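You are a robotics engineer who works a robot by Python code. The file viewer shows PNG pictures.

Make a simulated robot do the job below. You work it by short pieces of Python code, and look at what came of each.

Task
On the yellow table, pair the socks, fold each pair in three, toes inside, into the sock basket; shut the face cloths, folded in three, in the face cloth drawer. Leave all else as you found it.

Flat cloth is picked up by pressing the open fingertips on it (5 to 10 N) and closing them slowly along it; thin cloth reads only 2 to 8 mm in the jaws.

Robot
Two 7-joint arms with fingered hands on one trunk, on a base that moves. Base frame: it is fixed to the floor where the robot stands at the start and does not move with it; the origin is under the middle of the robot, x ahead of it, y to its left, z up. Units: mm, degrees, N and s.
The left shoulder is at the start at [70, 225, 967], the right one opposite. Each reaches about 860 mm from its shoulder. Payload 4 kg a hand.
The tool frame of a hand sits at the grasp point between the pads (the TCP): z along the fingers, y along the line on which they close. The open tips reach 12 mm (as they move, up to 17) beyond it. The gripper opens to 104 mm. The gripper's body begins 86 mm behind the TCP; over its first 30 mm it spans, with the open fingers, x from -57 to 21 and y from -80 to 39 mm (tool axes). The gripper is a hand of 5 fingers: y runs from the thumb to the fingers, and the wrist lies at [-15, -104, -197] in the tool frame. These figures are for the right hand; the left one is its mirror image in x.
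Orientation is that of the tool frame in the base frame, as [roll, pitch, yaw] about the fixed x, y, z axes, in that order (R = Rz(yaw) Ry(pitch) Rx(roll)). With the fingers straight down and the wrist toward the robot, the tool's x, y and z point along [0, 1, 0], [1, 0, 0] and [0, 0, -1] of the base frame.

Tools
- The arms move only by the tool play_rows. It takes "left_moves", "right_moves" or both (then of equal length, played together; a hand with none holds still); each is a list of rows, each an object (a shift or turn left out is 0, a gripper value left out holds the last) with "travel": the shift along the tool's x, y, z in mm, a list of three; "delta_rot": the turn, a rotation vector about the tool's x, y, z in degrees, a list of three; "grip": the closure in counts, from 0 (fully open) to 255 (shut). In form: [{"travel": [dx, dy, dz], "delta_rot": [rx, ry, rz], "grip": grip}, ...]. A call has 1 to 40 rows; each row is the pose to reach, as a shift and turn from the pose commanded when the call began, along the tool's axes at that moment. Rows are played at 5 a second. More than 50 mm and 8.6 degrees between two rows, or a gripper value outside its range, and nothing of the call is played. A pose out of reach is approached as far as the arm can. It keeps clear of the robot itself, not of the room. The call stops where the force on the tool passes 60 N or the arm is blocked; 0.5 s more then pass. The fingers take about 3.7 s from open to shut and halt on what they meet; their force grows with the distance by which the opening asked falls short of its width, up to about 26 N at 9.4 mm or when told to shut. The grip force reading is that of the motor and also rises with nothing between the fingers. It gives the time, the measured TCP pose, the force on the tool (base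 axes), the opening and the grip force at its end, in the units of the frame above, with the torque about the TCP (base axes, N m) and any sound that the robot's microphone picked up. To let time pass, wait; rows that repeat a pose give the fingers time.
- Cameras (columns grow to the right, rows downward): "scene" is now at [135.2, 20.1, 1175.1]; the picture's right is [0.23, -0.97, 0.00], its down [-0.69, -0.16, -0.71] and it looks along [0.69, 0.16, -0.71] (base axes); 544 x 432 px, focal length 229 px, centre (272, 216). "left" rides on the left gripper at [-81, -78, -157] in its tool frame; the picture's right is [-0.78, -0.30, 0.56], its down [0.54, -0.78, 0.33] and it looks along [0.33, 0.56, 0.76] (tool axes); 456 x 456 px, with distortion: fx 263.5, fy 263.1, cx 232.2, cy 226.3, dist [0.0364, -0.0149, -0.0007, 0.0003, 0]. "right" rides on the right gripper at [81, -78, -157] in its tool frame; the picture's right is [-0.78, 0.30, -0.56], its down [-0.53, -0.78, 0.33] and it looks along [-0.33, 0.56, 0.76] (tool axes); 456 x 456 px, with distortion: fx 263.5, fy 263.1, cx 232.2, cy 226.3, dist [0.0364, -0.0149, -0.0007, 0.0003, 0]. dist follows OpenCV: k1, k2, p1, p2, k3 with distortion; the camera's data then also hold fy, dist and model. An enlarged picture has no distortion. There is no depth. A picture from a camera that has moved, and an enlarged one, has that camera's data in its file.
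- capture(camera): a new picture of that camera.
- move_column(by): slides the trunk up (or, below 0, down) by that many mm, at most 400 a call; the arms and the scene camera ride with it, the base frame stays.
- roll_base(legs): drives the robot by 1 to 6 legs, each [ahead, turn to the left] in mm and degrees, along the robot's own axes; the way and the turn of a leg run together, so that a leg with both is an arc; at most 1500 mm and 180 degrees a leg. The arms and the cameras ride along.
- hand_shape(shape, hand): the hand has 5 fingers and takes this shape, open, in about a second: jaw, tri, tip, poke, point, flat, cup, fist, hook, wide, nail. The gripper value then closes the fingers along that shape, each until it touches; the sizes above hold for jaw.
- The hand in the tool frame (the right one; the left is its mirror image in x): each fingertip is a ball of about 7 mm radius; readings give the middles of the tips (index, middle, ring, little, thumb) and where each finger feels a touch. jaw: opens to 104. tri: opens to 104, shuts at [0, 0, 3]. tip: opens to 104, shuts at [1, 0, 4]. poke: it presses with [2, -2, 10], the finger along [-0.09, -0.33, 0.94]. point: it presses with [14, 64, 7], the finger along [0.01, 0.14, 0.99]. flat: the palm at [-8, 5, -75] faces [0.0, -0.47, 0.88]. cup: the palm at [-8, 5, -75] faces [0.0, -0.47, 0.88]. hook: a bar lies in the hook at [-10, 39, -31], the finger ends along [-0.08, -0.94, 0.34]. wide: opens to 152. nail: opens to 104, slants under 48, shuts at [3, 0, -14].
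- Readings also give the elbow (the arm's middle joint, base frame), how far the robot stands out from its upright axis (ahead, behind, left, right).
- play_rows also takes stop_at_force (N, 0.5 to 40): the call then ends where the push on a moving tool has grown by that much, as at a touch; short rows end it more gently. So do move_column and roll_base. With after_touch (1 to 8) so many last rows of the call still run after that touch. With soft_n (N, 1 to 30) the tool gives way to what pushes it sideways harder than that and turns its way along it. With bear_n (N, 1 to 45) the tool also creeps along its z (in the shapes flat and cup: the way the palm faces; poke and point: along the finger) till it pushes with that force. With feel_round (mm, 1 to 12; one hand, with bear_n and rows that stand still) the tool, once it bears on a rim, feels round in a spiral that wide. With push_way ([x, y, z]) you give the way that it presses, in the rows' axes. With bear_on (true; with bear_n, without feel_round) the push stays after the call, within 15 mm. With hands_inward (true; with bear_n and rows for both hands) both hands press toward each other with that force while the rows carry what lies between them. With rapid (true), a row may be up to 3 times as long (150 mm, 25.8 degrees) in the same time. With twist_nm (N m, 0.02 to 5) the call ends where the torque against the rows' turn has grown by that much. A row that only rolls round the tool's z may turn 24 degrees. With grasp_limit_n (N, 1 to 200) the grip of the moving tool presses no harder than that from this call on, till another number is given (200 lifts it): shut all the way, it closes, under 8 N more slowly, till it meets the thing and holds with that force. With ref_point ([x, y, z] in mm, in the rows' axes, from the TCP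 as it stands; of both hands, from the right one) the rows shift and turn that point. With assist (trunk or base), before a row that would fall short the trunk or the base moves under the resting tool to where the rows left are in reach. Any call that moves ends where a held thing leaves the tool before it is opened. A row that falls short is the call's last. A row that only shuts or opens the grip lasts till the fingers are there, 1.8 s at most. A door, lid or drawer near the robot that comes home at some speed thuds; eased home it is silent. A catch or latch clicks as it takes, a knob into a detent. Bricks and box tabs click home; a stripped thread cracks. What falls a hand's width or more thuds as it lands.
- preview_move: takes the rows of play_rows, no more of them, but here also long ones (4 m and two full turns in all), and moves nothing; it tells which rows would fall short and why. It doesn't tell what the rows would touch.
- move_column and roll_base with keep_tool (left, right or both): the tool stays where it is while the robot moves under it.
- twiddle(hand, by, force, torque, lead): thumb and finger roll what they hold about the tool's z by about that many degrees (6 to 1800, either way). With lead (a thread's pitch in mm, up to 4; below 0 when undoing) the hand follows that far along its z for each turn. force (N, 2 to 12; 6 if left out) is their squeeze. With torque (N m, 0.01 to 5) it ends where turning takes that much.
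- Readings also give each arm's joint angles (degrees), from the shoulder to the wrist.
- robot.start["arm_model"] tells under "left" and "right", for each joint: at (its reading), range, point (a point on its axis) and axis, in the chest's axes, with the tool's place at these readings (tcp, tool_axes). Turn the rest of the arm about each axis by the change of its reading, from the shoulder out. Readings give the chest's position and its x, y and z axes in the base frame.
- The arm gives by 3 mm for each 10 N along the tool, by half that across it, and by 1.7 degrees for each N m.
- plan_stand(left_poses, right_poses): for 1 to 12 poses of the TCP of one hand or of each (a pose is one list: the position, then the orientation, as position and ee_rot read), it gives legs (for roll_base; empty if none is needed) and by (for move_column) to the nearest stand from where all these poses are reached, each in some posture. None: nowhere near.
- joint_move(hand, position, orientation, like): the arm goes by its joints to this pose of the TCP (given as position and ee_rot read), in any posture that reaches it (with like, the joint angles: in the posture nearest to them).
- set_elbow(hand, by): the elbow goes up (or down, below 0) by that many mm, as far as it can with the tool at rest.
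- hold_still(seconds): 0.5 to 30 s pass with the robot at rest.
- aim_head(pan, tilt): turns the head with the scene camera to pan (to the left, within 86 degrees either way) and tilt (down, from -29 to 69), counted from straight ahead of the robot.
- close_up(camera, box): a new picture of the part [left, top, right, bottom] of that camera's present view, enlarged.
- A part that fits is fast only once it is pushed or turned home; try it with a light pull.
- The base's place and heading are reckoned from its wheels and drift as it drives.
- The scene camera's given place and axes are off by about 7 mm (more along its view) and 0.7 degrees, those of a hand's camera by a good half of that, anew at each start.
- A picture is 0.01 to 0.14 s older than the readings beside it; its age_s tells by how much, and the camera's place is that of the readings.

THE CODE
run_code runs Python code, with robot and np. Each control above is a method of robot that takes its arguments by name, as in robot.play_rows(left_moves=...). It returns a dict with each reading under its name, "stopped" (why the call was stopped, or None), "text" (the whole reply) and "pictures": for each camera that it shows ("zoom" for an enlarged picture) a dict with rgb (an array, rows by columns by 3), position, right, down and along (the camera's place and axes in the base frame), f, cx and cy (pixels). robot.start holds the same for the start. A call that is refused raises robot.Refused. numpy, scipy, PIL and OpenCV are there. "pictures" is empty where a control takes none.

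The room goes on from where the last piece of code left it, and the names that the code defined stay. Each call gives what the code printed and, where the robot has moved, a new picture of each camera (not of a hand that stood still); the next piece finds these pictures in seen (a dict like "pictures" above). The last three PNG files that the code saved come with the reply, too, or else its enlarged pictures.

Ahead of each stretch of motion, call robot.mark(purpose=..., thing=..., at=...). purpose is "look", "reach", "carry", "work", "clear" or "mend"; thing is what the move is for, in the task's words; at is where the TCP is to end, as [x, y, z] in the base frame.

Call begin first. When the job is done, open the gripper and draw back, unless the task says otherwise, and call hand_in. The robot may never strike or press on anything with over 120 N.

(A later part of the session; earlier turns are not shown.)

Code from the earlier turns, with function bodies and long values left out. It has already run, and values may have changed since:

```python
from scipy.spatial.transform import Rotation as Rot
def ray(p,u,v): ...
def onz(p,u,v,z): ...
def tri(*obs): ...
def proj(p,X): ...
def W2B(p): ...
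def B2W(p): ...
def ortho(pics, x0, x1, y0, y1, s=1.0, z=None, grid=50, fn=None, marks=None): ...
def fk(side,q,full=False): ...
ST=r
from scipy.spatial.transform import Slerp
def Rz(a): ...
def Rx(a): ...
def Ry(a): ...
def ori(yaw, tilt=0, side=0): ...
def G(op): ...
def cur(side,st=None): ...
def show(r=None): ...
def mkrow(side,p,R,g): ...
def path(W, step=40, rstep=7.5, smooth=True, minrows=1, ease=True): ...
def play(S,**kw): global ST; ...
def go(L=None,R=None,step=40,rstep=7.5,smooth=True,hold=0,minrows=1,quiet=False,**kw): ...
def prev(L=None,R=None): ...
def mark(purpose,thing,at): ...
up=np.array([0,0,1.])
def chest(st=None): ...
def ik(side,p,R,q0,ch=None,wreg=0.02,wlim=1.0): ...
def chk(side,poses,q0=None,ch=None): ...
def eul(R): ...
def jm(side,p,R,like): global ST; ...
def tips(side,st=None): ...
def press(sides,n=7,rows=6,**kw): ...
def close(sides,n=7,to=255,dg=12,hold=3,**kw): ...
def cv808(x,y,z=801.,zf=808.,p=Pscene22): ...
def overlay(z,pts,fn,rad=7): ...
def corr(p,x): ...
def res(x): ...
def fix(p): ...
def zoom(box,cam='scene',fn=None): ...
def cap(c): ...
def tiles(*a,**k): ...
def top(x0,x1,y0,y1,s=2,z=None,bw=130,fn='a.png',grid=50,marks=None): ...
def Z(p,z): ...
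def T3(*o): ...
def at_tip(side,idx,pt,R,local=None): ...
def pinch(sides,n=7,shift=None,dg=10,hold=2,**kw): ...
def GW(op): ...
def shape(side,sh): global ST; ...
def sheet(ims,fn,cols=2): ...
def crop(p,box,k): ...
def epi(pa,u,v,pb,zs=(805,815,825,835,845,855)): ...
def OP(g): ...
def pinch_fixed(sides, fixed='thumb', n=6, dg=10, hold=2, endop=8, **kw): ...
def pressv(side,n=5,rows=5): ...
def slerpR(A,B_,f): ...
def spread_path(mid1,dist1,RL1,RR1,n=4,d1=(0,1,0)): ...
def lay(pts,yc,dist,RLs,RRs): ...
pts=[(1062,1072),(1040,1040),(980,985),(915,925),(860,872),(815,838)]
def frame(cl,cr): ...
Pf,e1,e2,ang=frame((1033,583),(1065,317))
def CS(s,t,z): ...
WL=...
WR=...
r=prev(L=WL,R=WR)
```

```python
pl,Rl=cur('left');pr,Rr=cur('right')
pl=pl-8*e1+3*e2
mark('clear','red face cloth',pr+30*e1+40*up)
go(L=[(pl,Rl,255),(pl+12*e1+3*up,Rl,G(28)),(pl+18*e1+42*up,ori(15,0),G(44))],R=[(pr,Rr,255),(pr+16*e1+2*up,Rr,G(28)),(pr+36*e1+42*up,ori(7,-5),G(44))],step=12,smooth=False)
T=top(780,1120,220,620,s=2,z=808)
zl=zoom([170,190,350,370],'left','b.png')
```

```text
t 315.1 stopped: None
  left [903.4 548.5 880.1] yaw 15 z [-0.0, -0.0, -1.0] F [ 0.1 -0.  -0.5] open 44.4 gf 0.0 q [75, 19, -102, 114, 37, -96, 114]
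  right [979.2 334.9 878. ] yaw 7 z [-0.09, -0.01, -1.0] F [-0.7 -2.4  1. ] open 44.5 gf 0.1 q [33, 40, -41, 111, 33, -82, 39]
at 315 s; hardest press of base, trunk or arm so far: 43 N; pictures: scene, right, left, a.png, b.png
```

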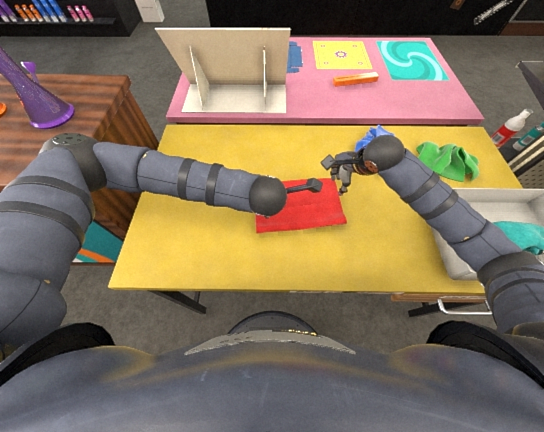

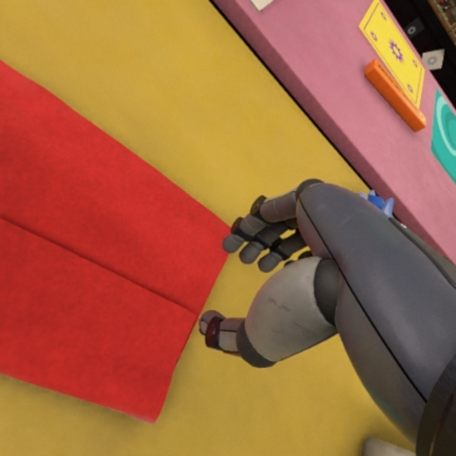

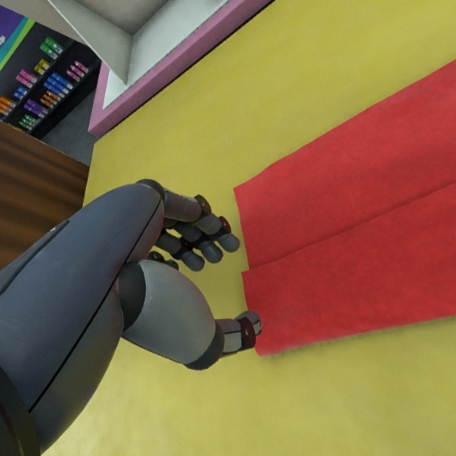

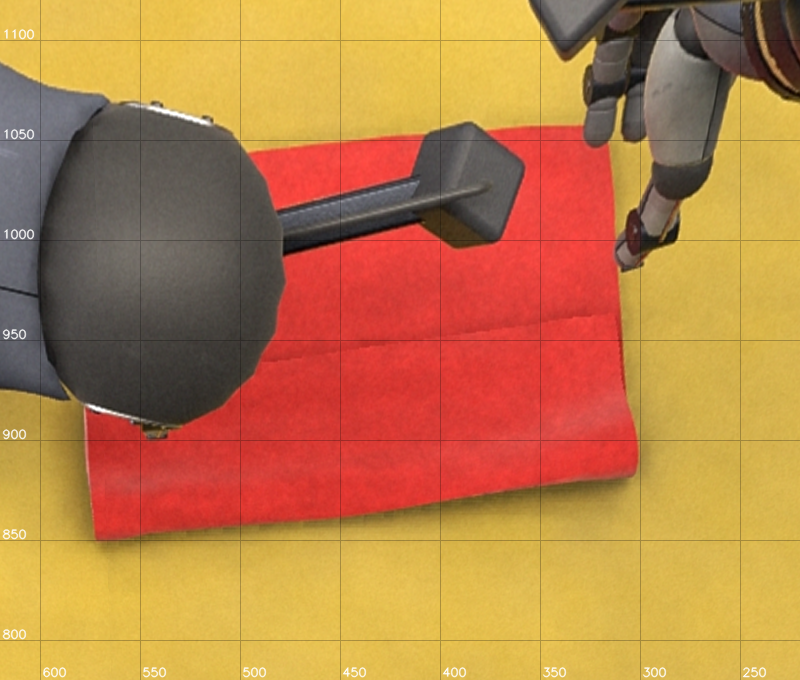

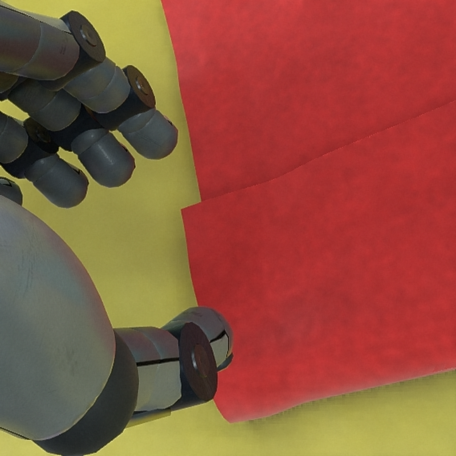

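```python
Pf,e1,e2,ang=frame((1031,583),(1063,317))
RL=RR=ori(ang,1.5);g=G(37)
mark('reach','red face cloth',CS(32,-106,816))
go(L=[(CS(50,106,862),RL,g),(CS(32,106,838),RL,g)],R=[(CS(40,-106,862),RR,g),(CS(32,-106,838),RR,g)],step=30)
a=ortho(cap('left'),930,1100,480,650,s=2.6,grid=20,fn='a.png',marks=tips('left'),z=804)
a=ortho(cap('right'),950,1120,260,430,s=2.6,grid=20,fn='b.png',marks=tips('right'),z=804)
```

```text
t 316.7 stopped: None
  left [1002.2  551.8  838.3] yaw 7 z [0.03, 0.0, -1.0] F [-1.6 -0.8  2.9] open 38.1 gf 0.1 q [74, 19, -104, 95, 33, -76, 99]
  right [1027.9  341.8  837.7] yaw 7 z [0.02, 0.01, -1.0] F [0.2 1.3 0.4] open 38.7 gf 0.0 q [32, 36, -43, 100, 26, -68, 37]
at 317 s; hardest press of base, trunk or arm so far: 43 N; pictures: scene, right, left, a.png, b.png
```

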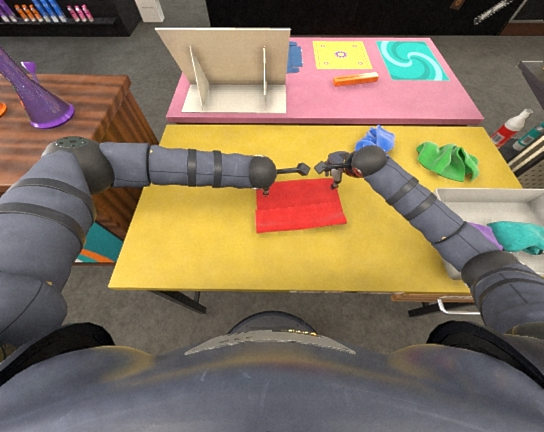

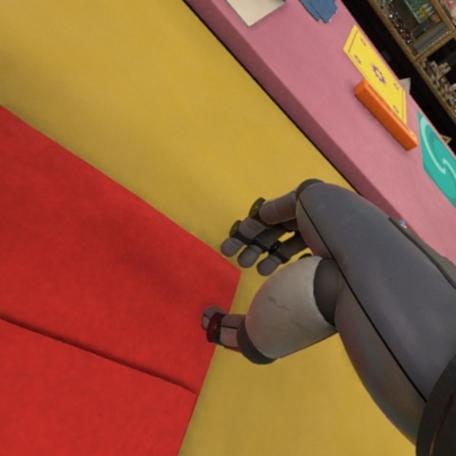

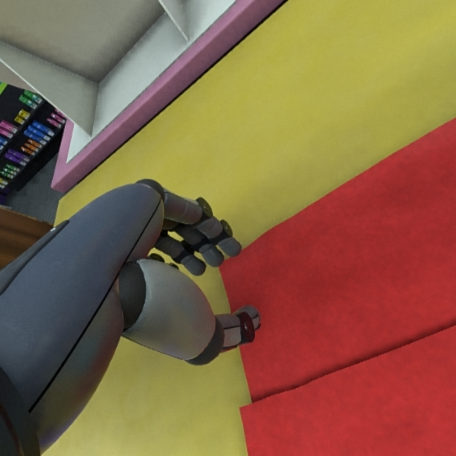

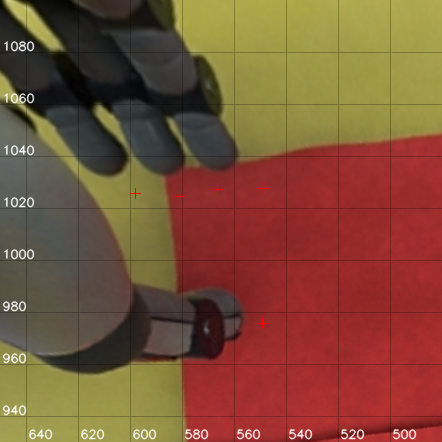

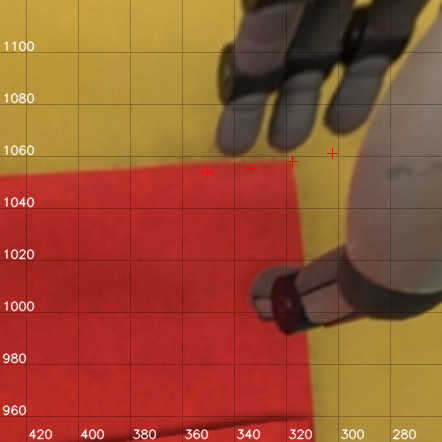

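```python
pl,_=cur('left');pr,_=cur('right')
go(L=[(Z(pl+3*e1+2*e2,818),RL,g)],R=[(Z(pr-6*e1,818),RR,g)],step=12,quiet=True)
r=press(['left','right'],n=8,rows=6)
r=pinch(['left','right'],n=8,shift={'left':-9,'right':-9},grasp_limit_n=16)
sheet([zoom([150,190,330,370],'left')['rgb'],zoom([130,190,310,370],'right')['rgb']],'a.png')
```

```text
t 319.3 stopped: None
  left [1004.7  553.8  814.1] yaw 7 z [0.03, 0.0, -1.0] F [-0.5  0.7  7.7] open 37.3 gf 5.0 q [73, 18, -106, 92, 31, -72, 99]
  right [1022.   340.6  815.3] yaw 7 z [0.03, 0.0, -1.0] F [1.3 1.5 7.8] open 36.5 gf 0.0 q [30, 36, -44, 99, 23, -65, 38]
t 322.5 stopped: None
  left [997.4 552.4 812.7] yaw 7 z [0.04, 0.0, -1.0] F [ 1.4 -0.5  7.8] open 12.2 gf 15.8 q [72, 18, -106, 94, 30, -74, 100]
  right [1015.3  340.4  813.4] yaw 7 z [0.04, 0.0, -1.0] F [2.8 1.2 9.4] open 8.7 gf 15.7 q [28, 37, -44, 101, 22, -65, 39]
at 322 s; hardest press of base, trunk or arm so far: 43 N; pictures: scene, right, left, a.png
```

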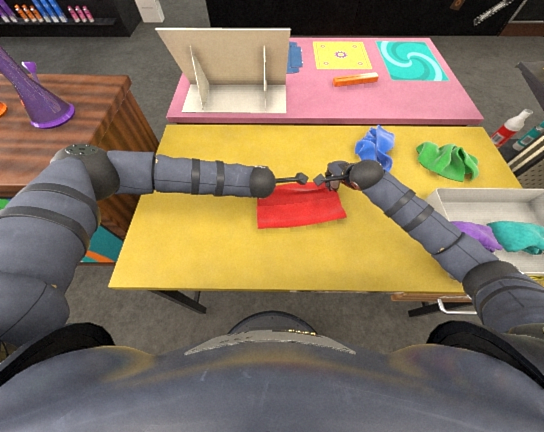

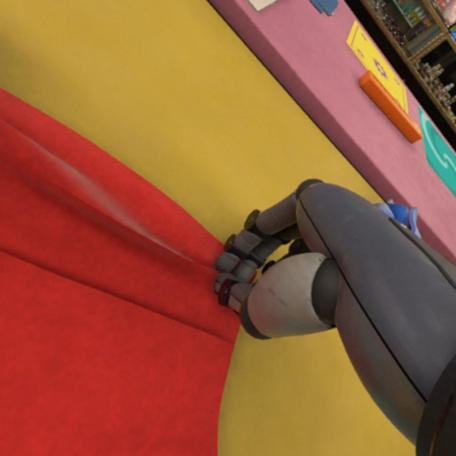

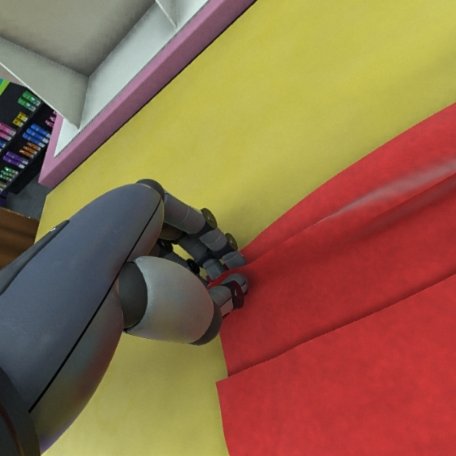

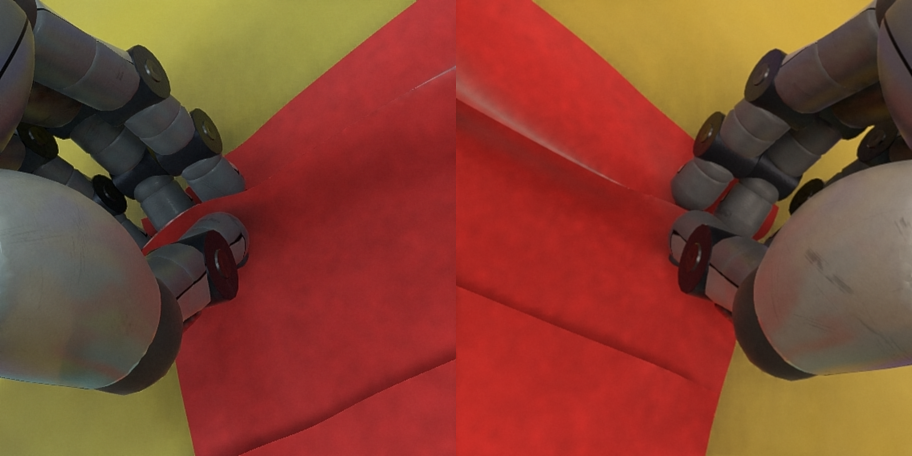

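```python
zoom([190,225,290,325],'right','a.png');print(ST['right_fingertips'],ST['left_fingertips'])
ortho(cap('right'),860,1120,260,520,s=2.6,grid=20,fn='b.png',marks=tips('right'),z=804)
T=top(820,1120,260,620,s=2,z=806,fn='c.png')
```

```text
[[6.6, 12.1, 4.1], [-11.4, 10.5, 3.9], [-27.8, 6.7, -0.1], [-42.6, 8.6, -12.4], [1.0, -2.7, 0.2]] [[-5.0, 12.0, 3.5], [11.2, 12.7, 2.9], [26.4, 8.1, 0.0], [41.7, 10.5, -12.6], [-1.3, -3.5, -0.7]]
at 322 s; hardest press of base, trunk or arm so far: 43 N; pictures: a.png, b.png, c.png
```

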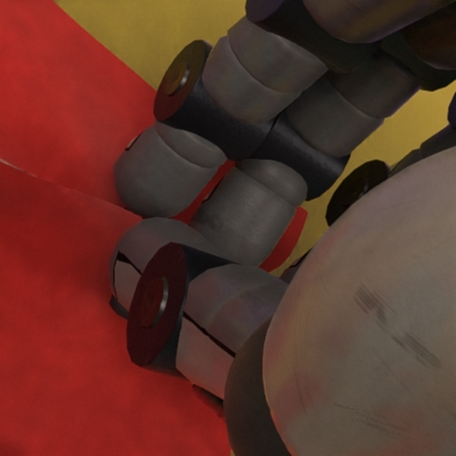

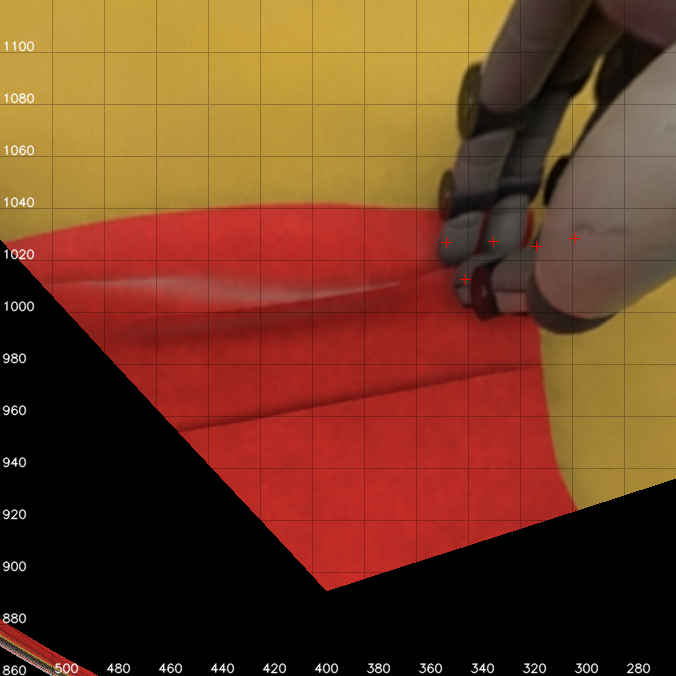

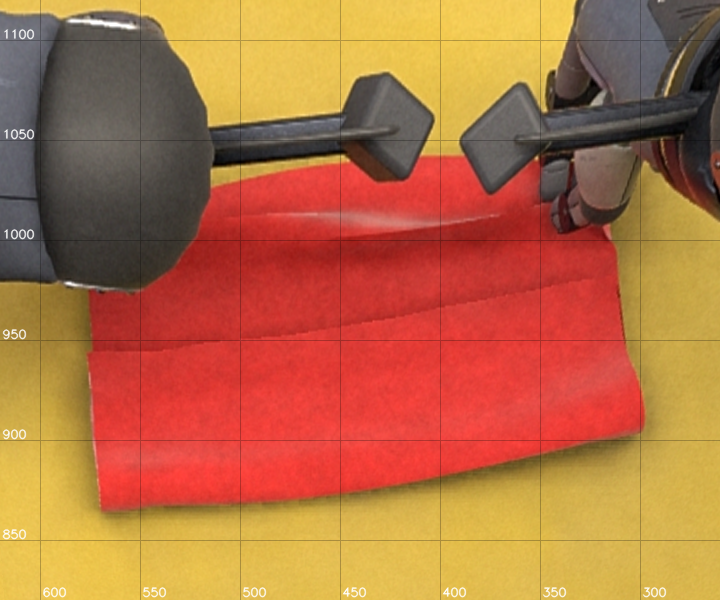

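```python
mark('mend','red face cloth',[1020,340,830])
pr,Rr=cur('right')
go(R=[(pr+2*up,Rr,245),(pr+4*e1+3*up,Rr,G(42)),(pr+4*e1+18*up,Rr,G(42))],step=10,smooth=False)
ortho(cap('right'),900,1120,260,480,s=3,grid=20,fn='b.png',marks=tips('right'),z=804)
zoom([100,190,300,390],'right','a.png')
```

```text
t 327.4 stopped: None
  left [997.5 552.2 812.6] yaw 7 z [0.04, 0.0, -1.0] F [0.7 0.3 8.7] open 11.9 gf 15.5 q [72, 18, -106, 94, 30, -74, 100]
  right [1018.6  340.   824.2] yaw 7 z [0.03, -0.0, -1.0] F [-0.8  1.   1.4] open 41.6 gf 0.1 q [30, 37, -43, 101, 23, -67, 38]
at 327 s; hardest press of base, trunk or arm so far: 43 N; pictures: scene, right, b.png, a.png
```

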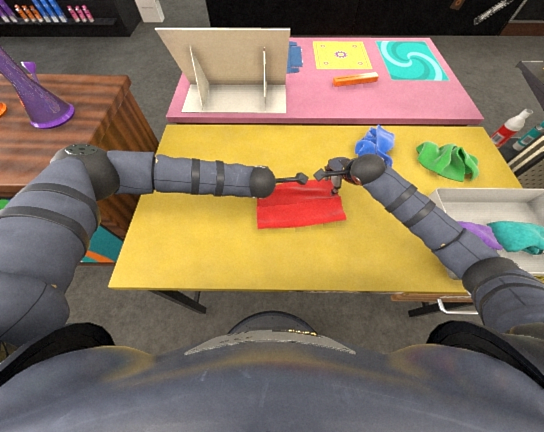

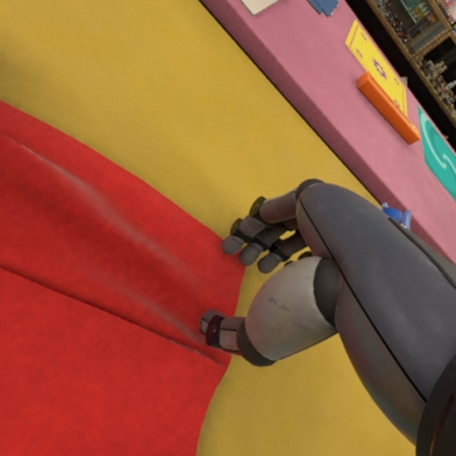

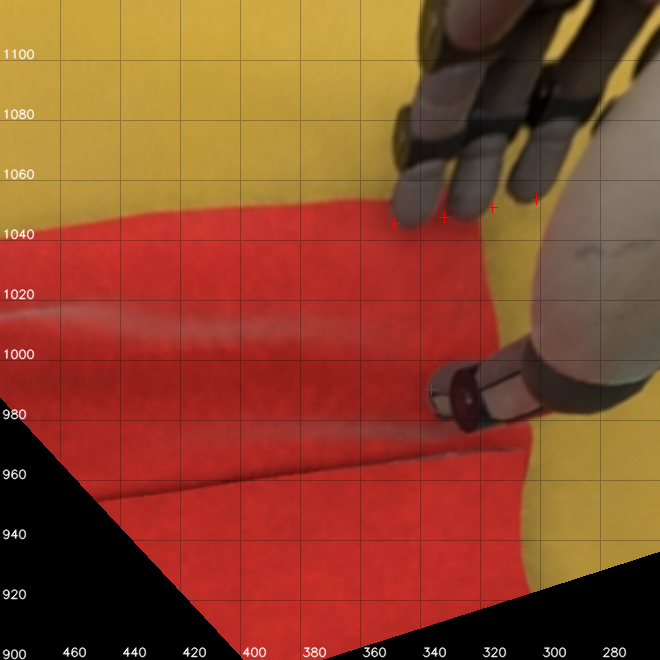

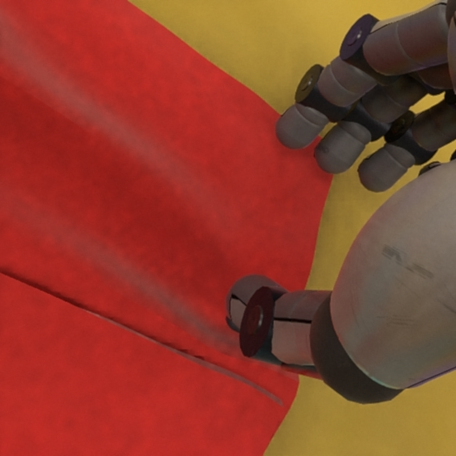

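```python
g=G(49);RR=ori(ang,1.5)
go(R=[(np.array([1014,341,824.]),RR,g),(np.array([1014,341,817.]),RR,g)],step=10,quiet=True)
r=press(['right'],n=7,rows=5)
r=pinch(['right'],n=7,shift={'right':-8},grasp_limit_n=16)
zoom([130,190,310,370],'right','a.png')
```

```text
t 329.4 stopped: None
  left [997.3 552.2 812.7] yaw 7 z [0.04, 0.0, -1.0] F [1.6 0.2 8. ] open 11.8 gf 15.9 q [72, 18, -106, 94, 30, -74, 100]
  right [1014.1  341.3  814.9] yaw 7 z [0.03, 0.0, -1.0] F [-0.5  0.2  6.4] open 48.5 gf 0.0 q [29, 36, -44, 101, 22, -66, 39]
t 333.1 stopped: None
  left [997.3 552.2 812.7] yaw 7 z [0.04, 0.0, -1.0] F [1.4 0.3 8. ] open 11.7 gf 15.7 q [72, 18, -106, 94, 30, -74, 100]
  right [1007.5  340.7  813.5] yaw 7 z [0.04, 0.0, -1.0] F [ 1.6 -1.   7.9] open 14.3 gf 15.6 q [27, 37, -43, 103, 21, -66, 40]
at 333 s; hardest press of base, trunk or arm so far: 43 N; pictures: scene, right, a.png
```

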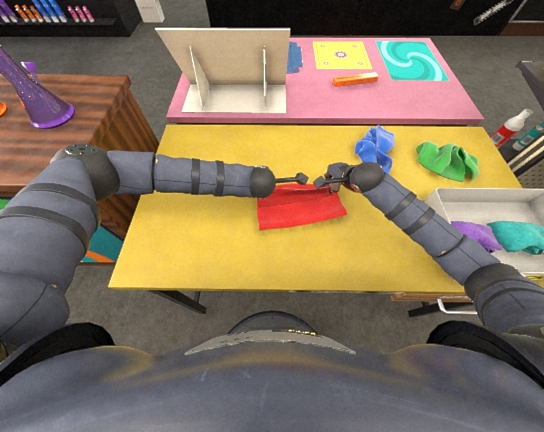

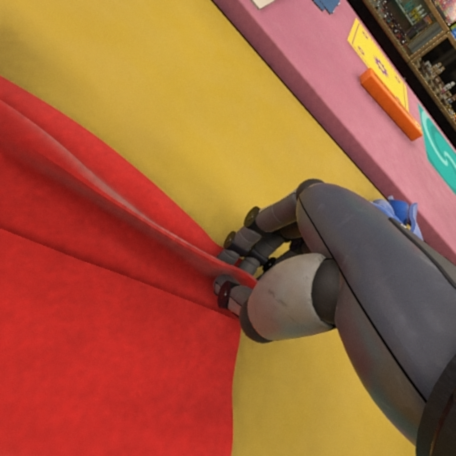

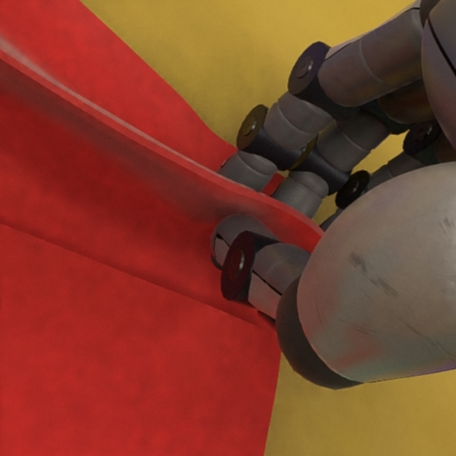

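```python
T=top(820,1120,260,620,s=2,z=807,fn='c.png',marks=np.vstack([tips('left')[[0,4]],tips('right')[[0,4]]]))
ortho(cap('right'),880,1060,260,440,s=3,grid=20,fn='b.png',marks=tips('right'),z=807)
ortho(cap('left'),880,1060,460,640,s=3,grid=20,fn='a.png',marks=tips('left'),z=807)
```

```text
at 333 s; hardest press of base, trunk or arm so far: 43 N; pictures: c.png, b.png, a.png
```

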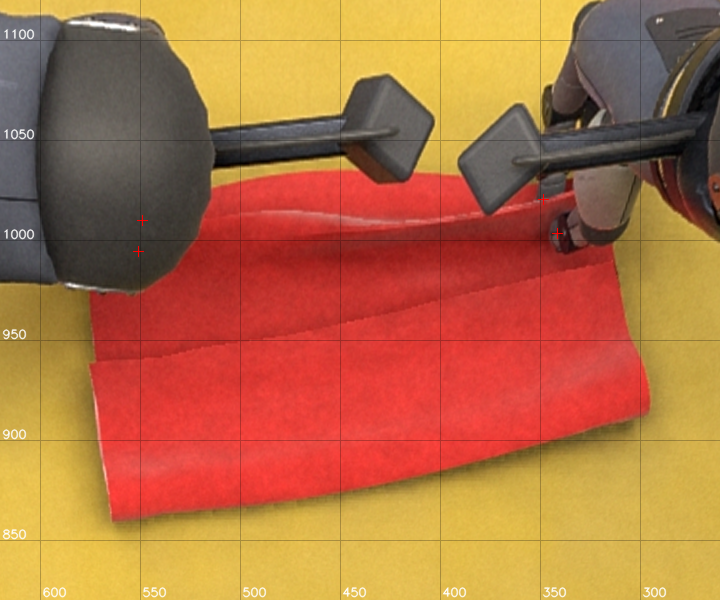

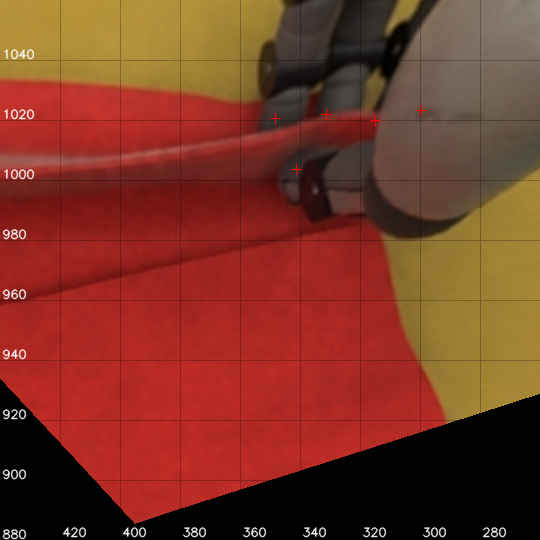

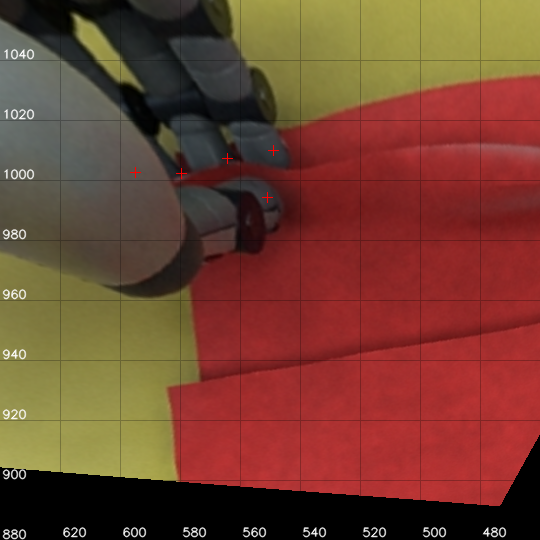

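```python
WL=[(np.array([982,549,848.]),ori(7,8)),(np.array([942,542,864.]),ori(6,18)),(np.array([896,533,842.]),ori(5,28))]
WR=[(np.array([1003,340,829.]),ori(9,10)),(np.array([987,337,840.]),ori(11,22)),(np.array([963,332,836.]),ori(12,33))]
r=prev(L=WL,R=WR)
if 'fall short' not in r['text']:
    mark('work','red face cloth',WR[-1][0])
    go(L=WL,R=WR,step=14,rstep=4,hold=2)
    T=top(820,1120,260,620,s=2,z=810,fn='c.png')
```

```text
every row is in reach
left fingertips at the last pose, as now bent (base frame): [[677.0, 804.0, 841.0], [670.0, 818.0, 841.0], [659.0, 831.0, 842.0], [650.0, 843.0, 853.0], [661.0, 801.0, 836.0]]
right fingertips at the last pose, as now bent (base frame): [[803.0, 647.0, 838.0], [811.0, 632.0, 838.0], [816.0, 616.0, 838.0], [821.0, 600.0, 850.0], [791.0, 634.0, 831.0]]
t 335.9 stopped: None
  left [895.2 533.2 838.5] yaw 5 z [0.46, 0.04, -0.89] F [0.5 0.6 0.4] open 9.0 gf 16.7 q [65, 12, -118, 113, -3, -106, 119]
  right [962.1 331.5 832.8] yaw 12 z [0.52, 0.12, -0.85] F [ 1.5 -0.9  1.8] open 13.5 gf 15.7 q [-3, 41, -29, 116, -16, -33, 55]
at 336 s; hardest press of base, trunk or arm so far: 43 N; pictures: scene, right, left, c.png
```

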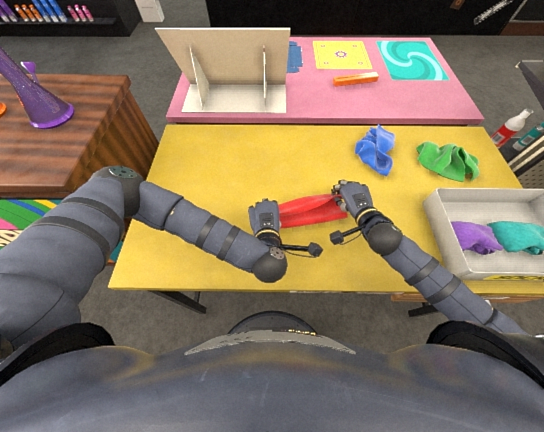

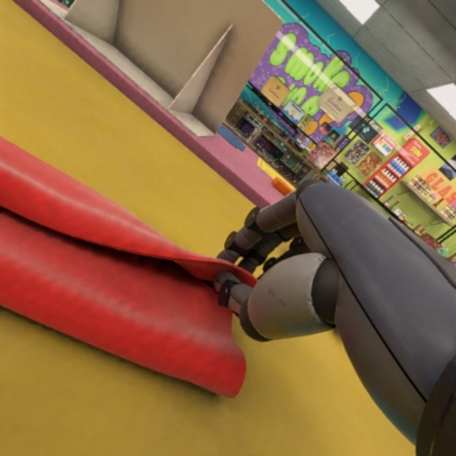

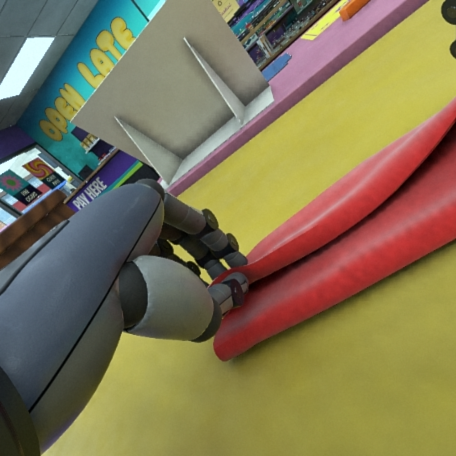

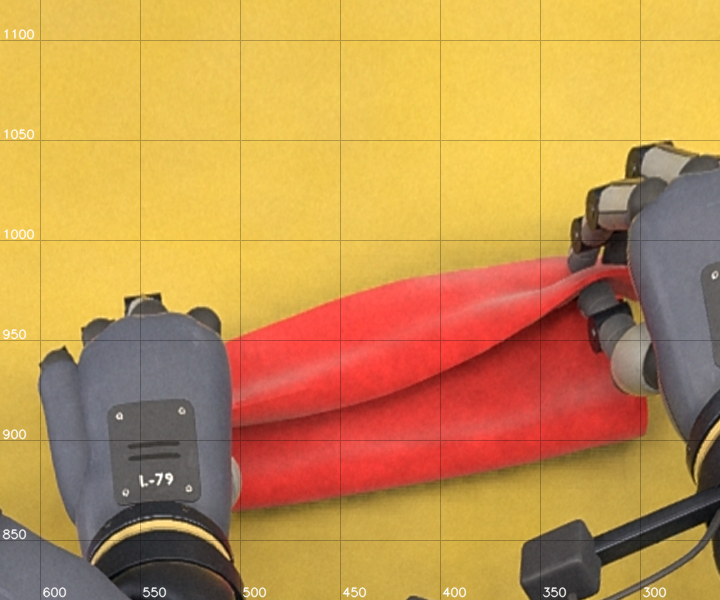

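```python
pl,Rl=cur('left');pr,Rr=cur('right');e1=np.array([0.98,0.2,0])
mark('clear','red face cloth',pr+45*up)
go(L=[(pl,Rl,255),(pl-14*e1+3*up,Rl,G(28)),(pl-16*e1+28*up,ori(3,20),G(44)),(pl+0*e1+55*up,ori(0,5),G(50))],
   R=[(pr-16*e1+4*up,Rr,G(32)),(pr-30*e1+14*up,Rr,G(40)),(pr-30*e1+36*up,ori(12,22),G(46)),(pr-15*e1+60*up,ori(12,5),G(50))],step=12,smooth=False)
T=top(820,1120,260,620,s=2,z=812,fn='c.png')
```

```text
t 339.8 stopped: None
  left [895.  533.5 893. ] yaw -0 z [0.09, 0.0, -1.0] F [-0.2 -0.8  2.4] open 49.5 gf 0.1 q [71, 21, -99, 120, 26, -94, 101]
  right [947.4 328.4 892.3] yaw 12 z [0.09, 0.02, -1.0] F [0.2 0.7 2.4] open 48.9 gf 0.0 q [23, 49, -38, 124, 28, -71, 40]
at 340 s; hardest press of base, trunk or arm so far: 43 N; pictures: scene, right, left, c.png
```

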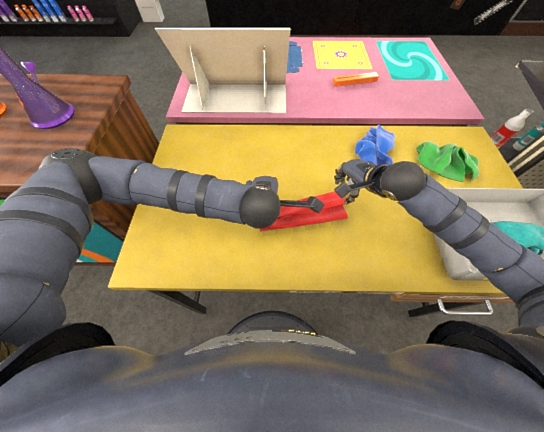

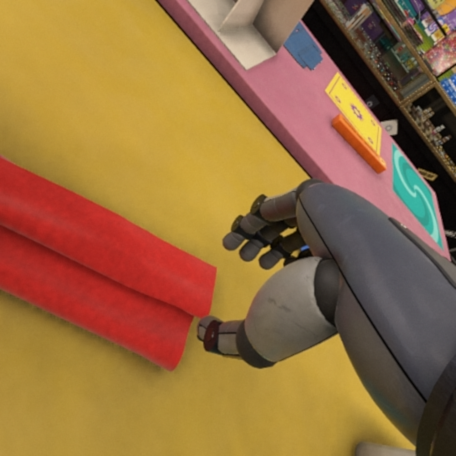

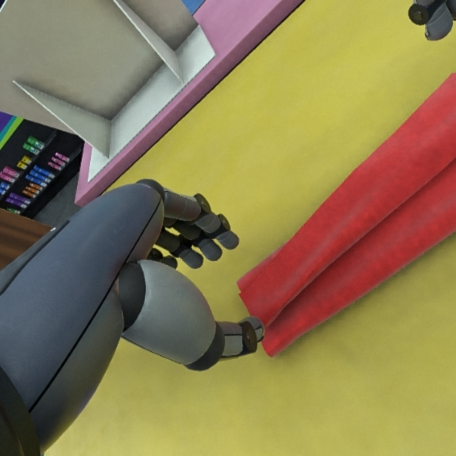

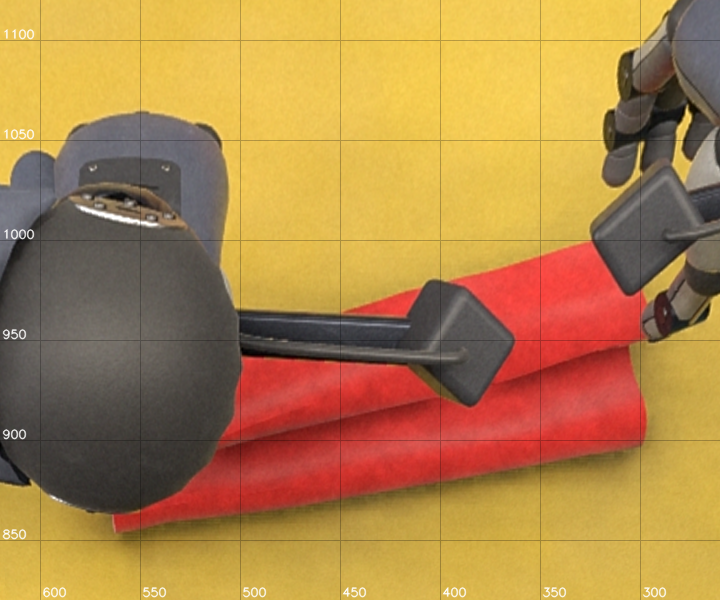

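```python
zl=zoom([210,220,350,360],'left');zr=zoom([100,230,240,370],'right');zs=zoom([310,182,360,222])
zl_far=zoom([376,0,456,80],'left')
sheet([zl['rgb'],zr['rgb'],zs['rgb']],'a.png',cols=3)
```

```text
at 340 s; hardest press of base, trunk or arm so far: 43 N; pictures: a.png
```

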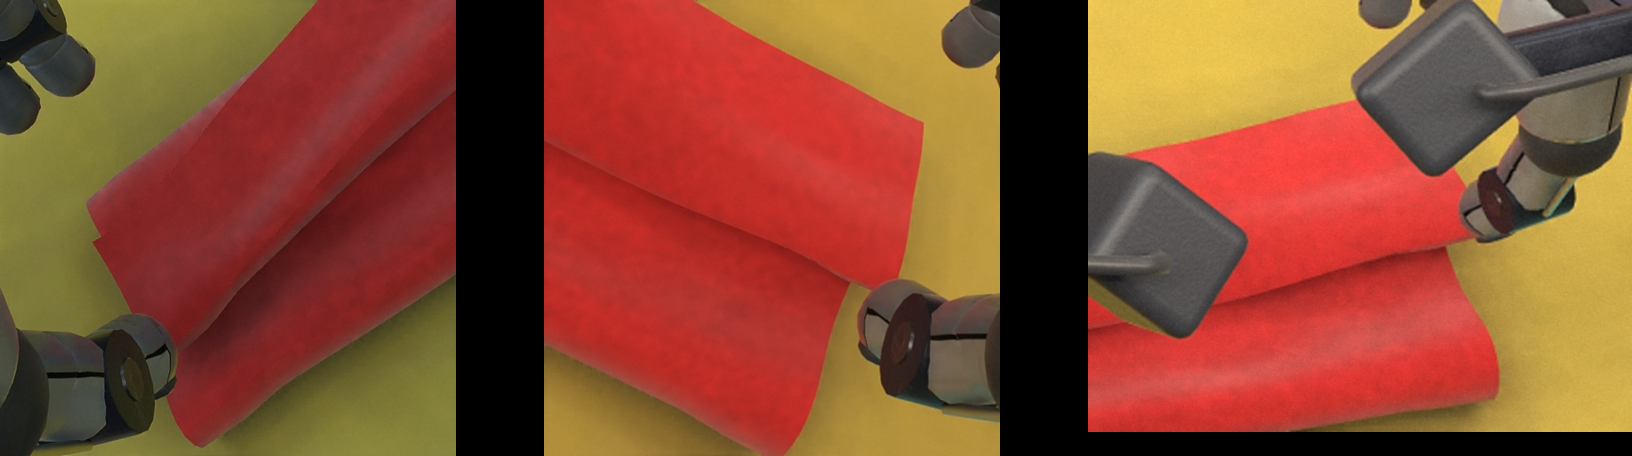

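```python
def plane(p,a,b_):
    o,d1=ray(p,*a);_,d2=ray(p,*b_);n=np.cross(d1,d2);return o,n/np.linalg.norm(n)
def hit(p,uv,pl_):
    o,d=ray(p,*uv);return B2W(o+d*((pl_[0]-o)@pl_[1])/(d@pl_[1]))
pe=plane(zs,(40,153),(268,99))
print('edge',hit(zr,(152,0),pe),hit(zr,(379,124),pe))
pl_=cap('left');print('edge from left cam',hit(pl_,(440,86),pe),hit(pl_,(380,145),pe))
pr2=plane(zr,(152,0),(379,124));print(hit(pl_,(450,76),pr2),hit(pl_,(400,125),pr2))
for z in (820,830,840): print(z,'L corner',B2W(onz(zl,94,241,z)),'L fold',B2W(onz(zl,87,205,z-12)),'L hinge',B2W(onz(zl,225,305,z)),'R corner',B2W(onz(zr,379,124,z)),'R hinge',B2W(onz(zr,305,281,z)))
```

```text
edge [929.3 392.  893. ] [929.6 346.9 912.7]
edge from left cam [990.1 328.  825.9] [968.3 392.1 831.8]
[967.6 336.  855.1] [956.6 379.4 853.9]
820 L corner [918. 574. 820.] L fold [937.  579.3 808. ] L hinge [881.8 540.3 820. ] R corner [994.2 316.6 820. ] R hinge [939.1 311.  820. ]
830 L corner [912.9 568.5 830. ] L fold [931.3 573.9 818. ] L hinge [878.3 536.4 830. ] R corner [987.2 319.8 830. ] R hinge [934.6 314.5 830. ]
840 L corner [907.8 563.  840. ] L fold [925.7 568.4 828. ] L hinge [874.9 532.4 840. ] R corner [980.2 323.1 840. ] R hinge [930.1 318.  840. ]
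at 340 s; hardest press of base, trunk or arm so far: 43 N; pictures: none, as the robot has not moved
```

```python
g=G(90);Rbl=ori(6,-3);Rbr=ori(13,-6);mfl=[11,52,4];mfr=[-11,52,4]
ptl=[(948,548,850),(945,548,825),(925,545,823),(910,542,830),(892,538,842),(868,533,843),(848,529,833),(842,528,868)]
ptr=[(1008,350,850),(1004,349,823),(985,345,823),(968,341,831),(948,337,844),(922,331,846),(898,326,835),(892,325,870)]
WL=[(at_tip('left',1,q,Rbl,mfl),Rbl,g) for q in ptl];WR=[(at_tip('right',1,q,Rbr,mfr),Rbr,g) for q in ptr]
r=prev(L=WL,R=WR)
if 'fall short' not in r['text']:
    mark('work','red face cloth',WR[-2][0])
    go(L=WL,R=WR,step=13,smooth=False)
    T=top(780,1080,260,620,s=2,z=812,fn='c.png')
```

```text
every row is in reach
left fingertips at the last pose, as now bent (base frame): [[606.0, 756.0, 869.0], [598.0, 771.0, 869.0], [592.0, 786.0, 873.0], [588.0, 802.0, 885.0], [544.0, 734.0, 873.0]]
right fingertips at the last pose, as now bent (base frame): [[705.0, 609.0, 873.0], [714.0, 595.0, 873.0], [724.0, 581.0, 877.0], [735.0, 571.0, 889.0], [654.0, 569.0, 881.0]]
t 344.7 stopped: None
  left [791.6 512.3 875. ] yaw 6 z [-0.05, -0.0, -1.0] F [ 1.1  1.7 -0.4] open 91.2 gf 0.2 q [62, 13, -99, 126, 29, -110, 113]
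  right [839.8 324.5 879.6] yaw 13 z [-0.1, -0.02, -0.99] F [1.8 0.6 0.2] open 91.4 gf 0.0 q [17, 57, -39, 137, 33, -80, 47]
at 345 s; hardest press of base, trunk or arm so far: 43 N; pictures: scene, right, left, c.png
```

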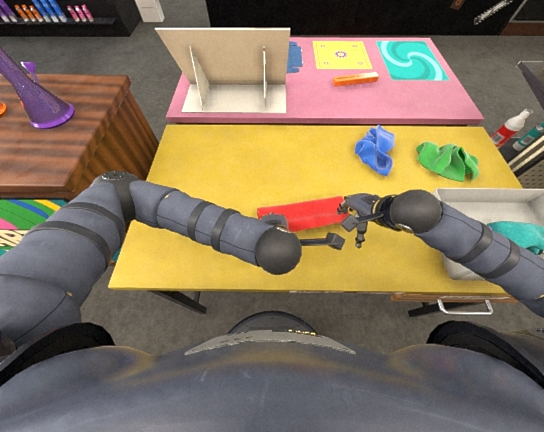

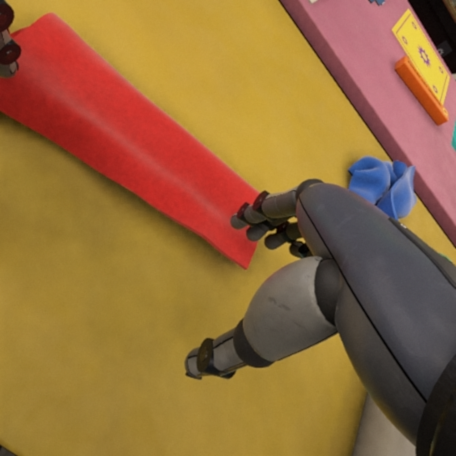

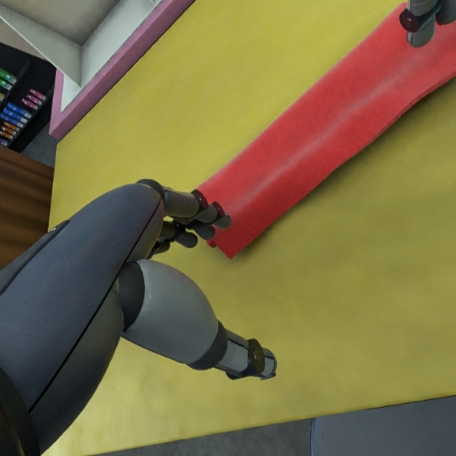

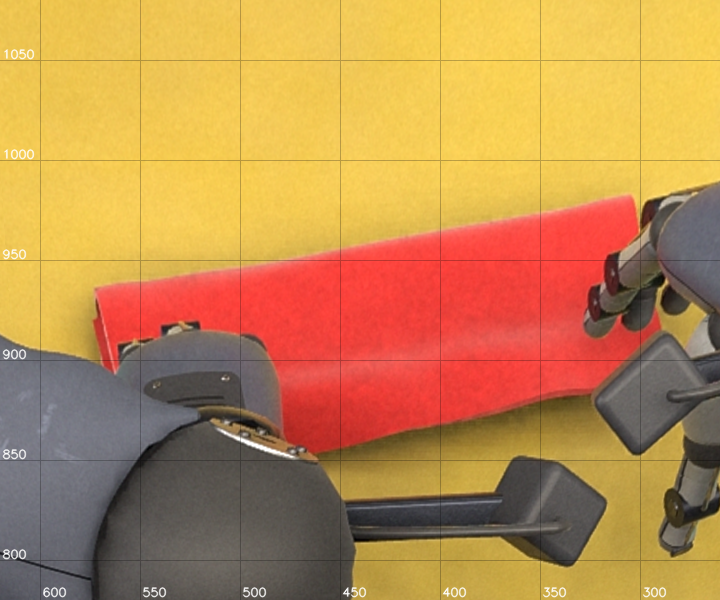

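```python
qs=np.array([20,50,-30,100,40,-50,20.])
for hd in (0,-20,-35):
  for dz in (0,-80):
    ch=(np.array([448.6,527.2,1217.+dz]),Rz(hd));print('heading',hd,'dz',dz)
    chk('right',[([649,-40,702],ori(0,40)),([500,-40,702],ori(0,40)),([330,-40,702],ori(0,40)),([460,-46,690],ori(0)),([620,-46,690],ori(0)),([912,430,812],ori(10))],qs,ch)
```

```text
heading 0 dz 0
right [649 -40 702] q [-50  56 -15  64  50  65  15] err 0.0 margin 16 elbow [ 386.   33. 1079.]
right [500 -40 702] q [-54  48 -22  47  48  85  19] err 0.0 margin 12 elbow [ 347.   61. 1069.]
right [330 -40 702] q [-47  33 -28   7  46 107  31] err 30.0 margin 5 elbow [ 325.  130. 1011.]
right [460 -46 690] q [-29  46 -44   2  26  90  51] err 83.7 margin 0 elbow [ 414.   74. 1001.]
right [620 -46 690] q [-35  90 -55  87  87  37   4] err 0.0 margin 31 elbow [ 518.  -28. 1196.]
right [912 430 812] q [ 21  30 -50 116  10 -78  46] err 0.0 margin 28 elbow [636. 148. 949.]
heading 0 dz -80
right [649 -40 702] q [-48  85 -51  89 -90 -85 172] err 22.8 margin 0 elbow [ 493.  -25. 1097.]
right [500 -40 702] q [ -41   77  -80   78  -90 -106  172] err 31.1 margin 0 elbow [ 458.  -14. 1063.]
right [330 -40 702] q [ -59   60  -74   59  -93 -115  172] err 59.1 margin 0 elbow [ 368.   24. 1039.]
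right [460 -46 690] q [  13   98 -130   98  -90  -64  172] err 20.6 margin 0 elbow [ 499.  -27. 1164.]
right [620 -46 690] q [  37  107 -117  104  -90  -27  172] err 14.7 margin 0 elbow [ 465.  -19. 1193.]
right [912 430 812] q [  86   40 -112  125   34  -69   92] err 0.0 margin 19 elbow [ 783.  105. 1111.]
heading -20 dz 0
right [649 -40 702] q [-20  59 -30  68  31  48  22] err 0.0 margin 46 elbow [ 301.   45. 1044.]
right [500 -40 702] q [-38  62 -28  61  37  68  19] err 0.0 margin 28 elbow [ 258.   53. 1075.]
right [330 -40 702] q [-35  49 -32  22  30 100  29] err 0.1 margin 15 elbow [ 248.  102. 1023.]
right [460 -46 690] q [-39  89 -43  88  62  30   9] err 0.0 margin 27 elbow [ 324.  -18. 1193.]
right [620 -46 690] q [ 21  81 -79  88  31   6  41] err 0.1 margin 56 elbow [ 355.  -21. 1150.]
right [912 430 812] q [ 48  17 -80 100  21 -70  54] err 0.0 margin 40 elbow [ 640.  138. 1005.]
heading -20 dz -80
right [649 -40 702] q [-40  71 -12  87  43  43  16] err 0.0 margin 26 elbow [ 276.   20. 1038.]
right [500 -40 702] q [-52  83 -34  81  63  76   6] err 0.0 margin 14 elbow [ 297.   -4. 1092.]
right [330 -40 702] q [-53  72 -48  56  60 100  13] err 0.0 margin 13 elbow [ 250.   31. 1056.]
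right [460 -46 690] q [-45 109 -51 101  80  44   3] err 0.0 margin 21 elbow [ 398.  -32. 1194.]
right [620 -46 690] q [-50 104 -16 101  80  14   5] err 0.0 margin 16 elbow [ 394.  -34. 1172.]
right [912 430 812] q [-66 147  46 125  34 -28  97] err 129.4 margin 0 elbow [ 629.   43. 1240.]
heading -35 dz 0
right [649 -40 702] q [ 10  54 -52  64  18  41  31] err 0.0 margin 62 elbow [ 269.   64. 1015.]
right [500 -40 702] q [ -7  64 -49  63  26  59  25] err 0.0 margin 56 elbow [ 205.   70. 1056.]
right [330 -40 702] q [-19  62 -48  40  28  86  27] err 0.0 margin 29 elbow [ 180.   94. 1052.]
right [460 -46 690] q [ 13  81 -70  87  -8  14  66] err 0.1 margin 57 elbow [ 211.   25. 1148.]
right [620 -46 690] q [  65   62 -120   82  -11    5   86] err 0.0 margin 27 elbow [ 336.  -15. 1137.]
right [912 430 812] q [  75   -4 -112   87   38  -50   71] err 0.0 margin 19 elbow [ 657.  154. 1126.]
heading -35 dz -80
right [649 -40 702] q [  5  66 -46  83  23  32  31] err 0.0 margin 61 elbow [230.  45. 990.]
right [500 -40 702] q [-13  80 -49  82  40  55  19] err 0.0 margin 53 elbow [ 188.   41. 1062.]
right [330 -40 702] q [-28  81 -56  65  47  85  17] err 0.0 margin 30 elbow [ 174.   49. 1074.]
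right [460 -46 690] q [-48 104 -17 100  45  17  28] err 0.0 margin 18 elbow [ 249.   -0. 1173.]
right [620 -46 690] q [-66 133   0 101  96  18   4] err 30.0 margin 0 elbow [ 411.  -18. 1210.]
right [912 430 812] q [-66 147  51 127  31 -20  91] err 210.2 margin 0 elbow [ 499.   14. 1242.]
at 345 s; hardest press of base, trunk or arm so far: 43 N; pictures: none, as the robot has not moved
```

```python
mark('clear','red face cloth',[790,830,985])
go(L=[(np.array([810,620,940.]),ori(-5),G(60)),(np.array([800,850,1000.]),ori(-10,10),G(50))],R=[(np.array([845,310,915.]),ori(20,5),G(60)),(np.array([850,270,935.]),ori(30,15),G(36))],step=40)
T=top(780,1080,260,620,s=2,z=812,fn='c.png');zs=zoom([250,180,360,245],fn='b.png')
mark('reach','face cloth drawer',[649,-45,700])
ST=robot.roll_base(legs=[[0,-35]]);show()
ST=robot.aim_head(pan=-15,tilt=58);print(ST['robot x, y, heading'])
```

```text
t 346.9 stopped: None
  left [812.3 614.3 937. ] yaw -5 z [-0.0, -0.0, -1.0] F [1.1 1.2 1.1] open 62.0 gf 0.1 q [72, 38, -95, 144, 32, -98, 98]
  right [845.4 305.5 919.2] yaw 21 z [0.1, 0.04, -0.99] F [ 0.2 -2.6  1. ] open 52.1 gf 0.1 q [8, 72, -31, 142, 32, -58, 46]
  > left hand out of reach, approached as far as the arm can: row 7 (row 7: joint 4 at its end (1 is at the shoulder); short by 30.0 mm and 2.0 degrees)
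t 349.1 stopped: None
  left [795.9 385.1 937.4] yaw -41 z [-0.0, -0.0, -1.0] F [ 0.1  0.4 -0.5] open 59.7 gf 0.0 q [72, 38, -95, 144, 32, -98, 98]
  right [641.7 116.4 918.7] yaw -15 z [0.11, -0.03, -0.99] F [-1.8  0.5  0. ] open 55.9 gf 0.1 q [8, 72, -31, 142, 32, -58, 45]
[246.2, 649.9, -15.9]
at 350 s; hardest press of base, trunk or arm so far: 43 N; pictures: scene, right, left, c.png, b.png
```

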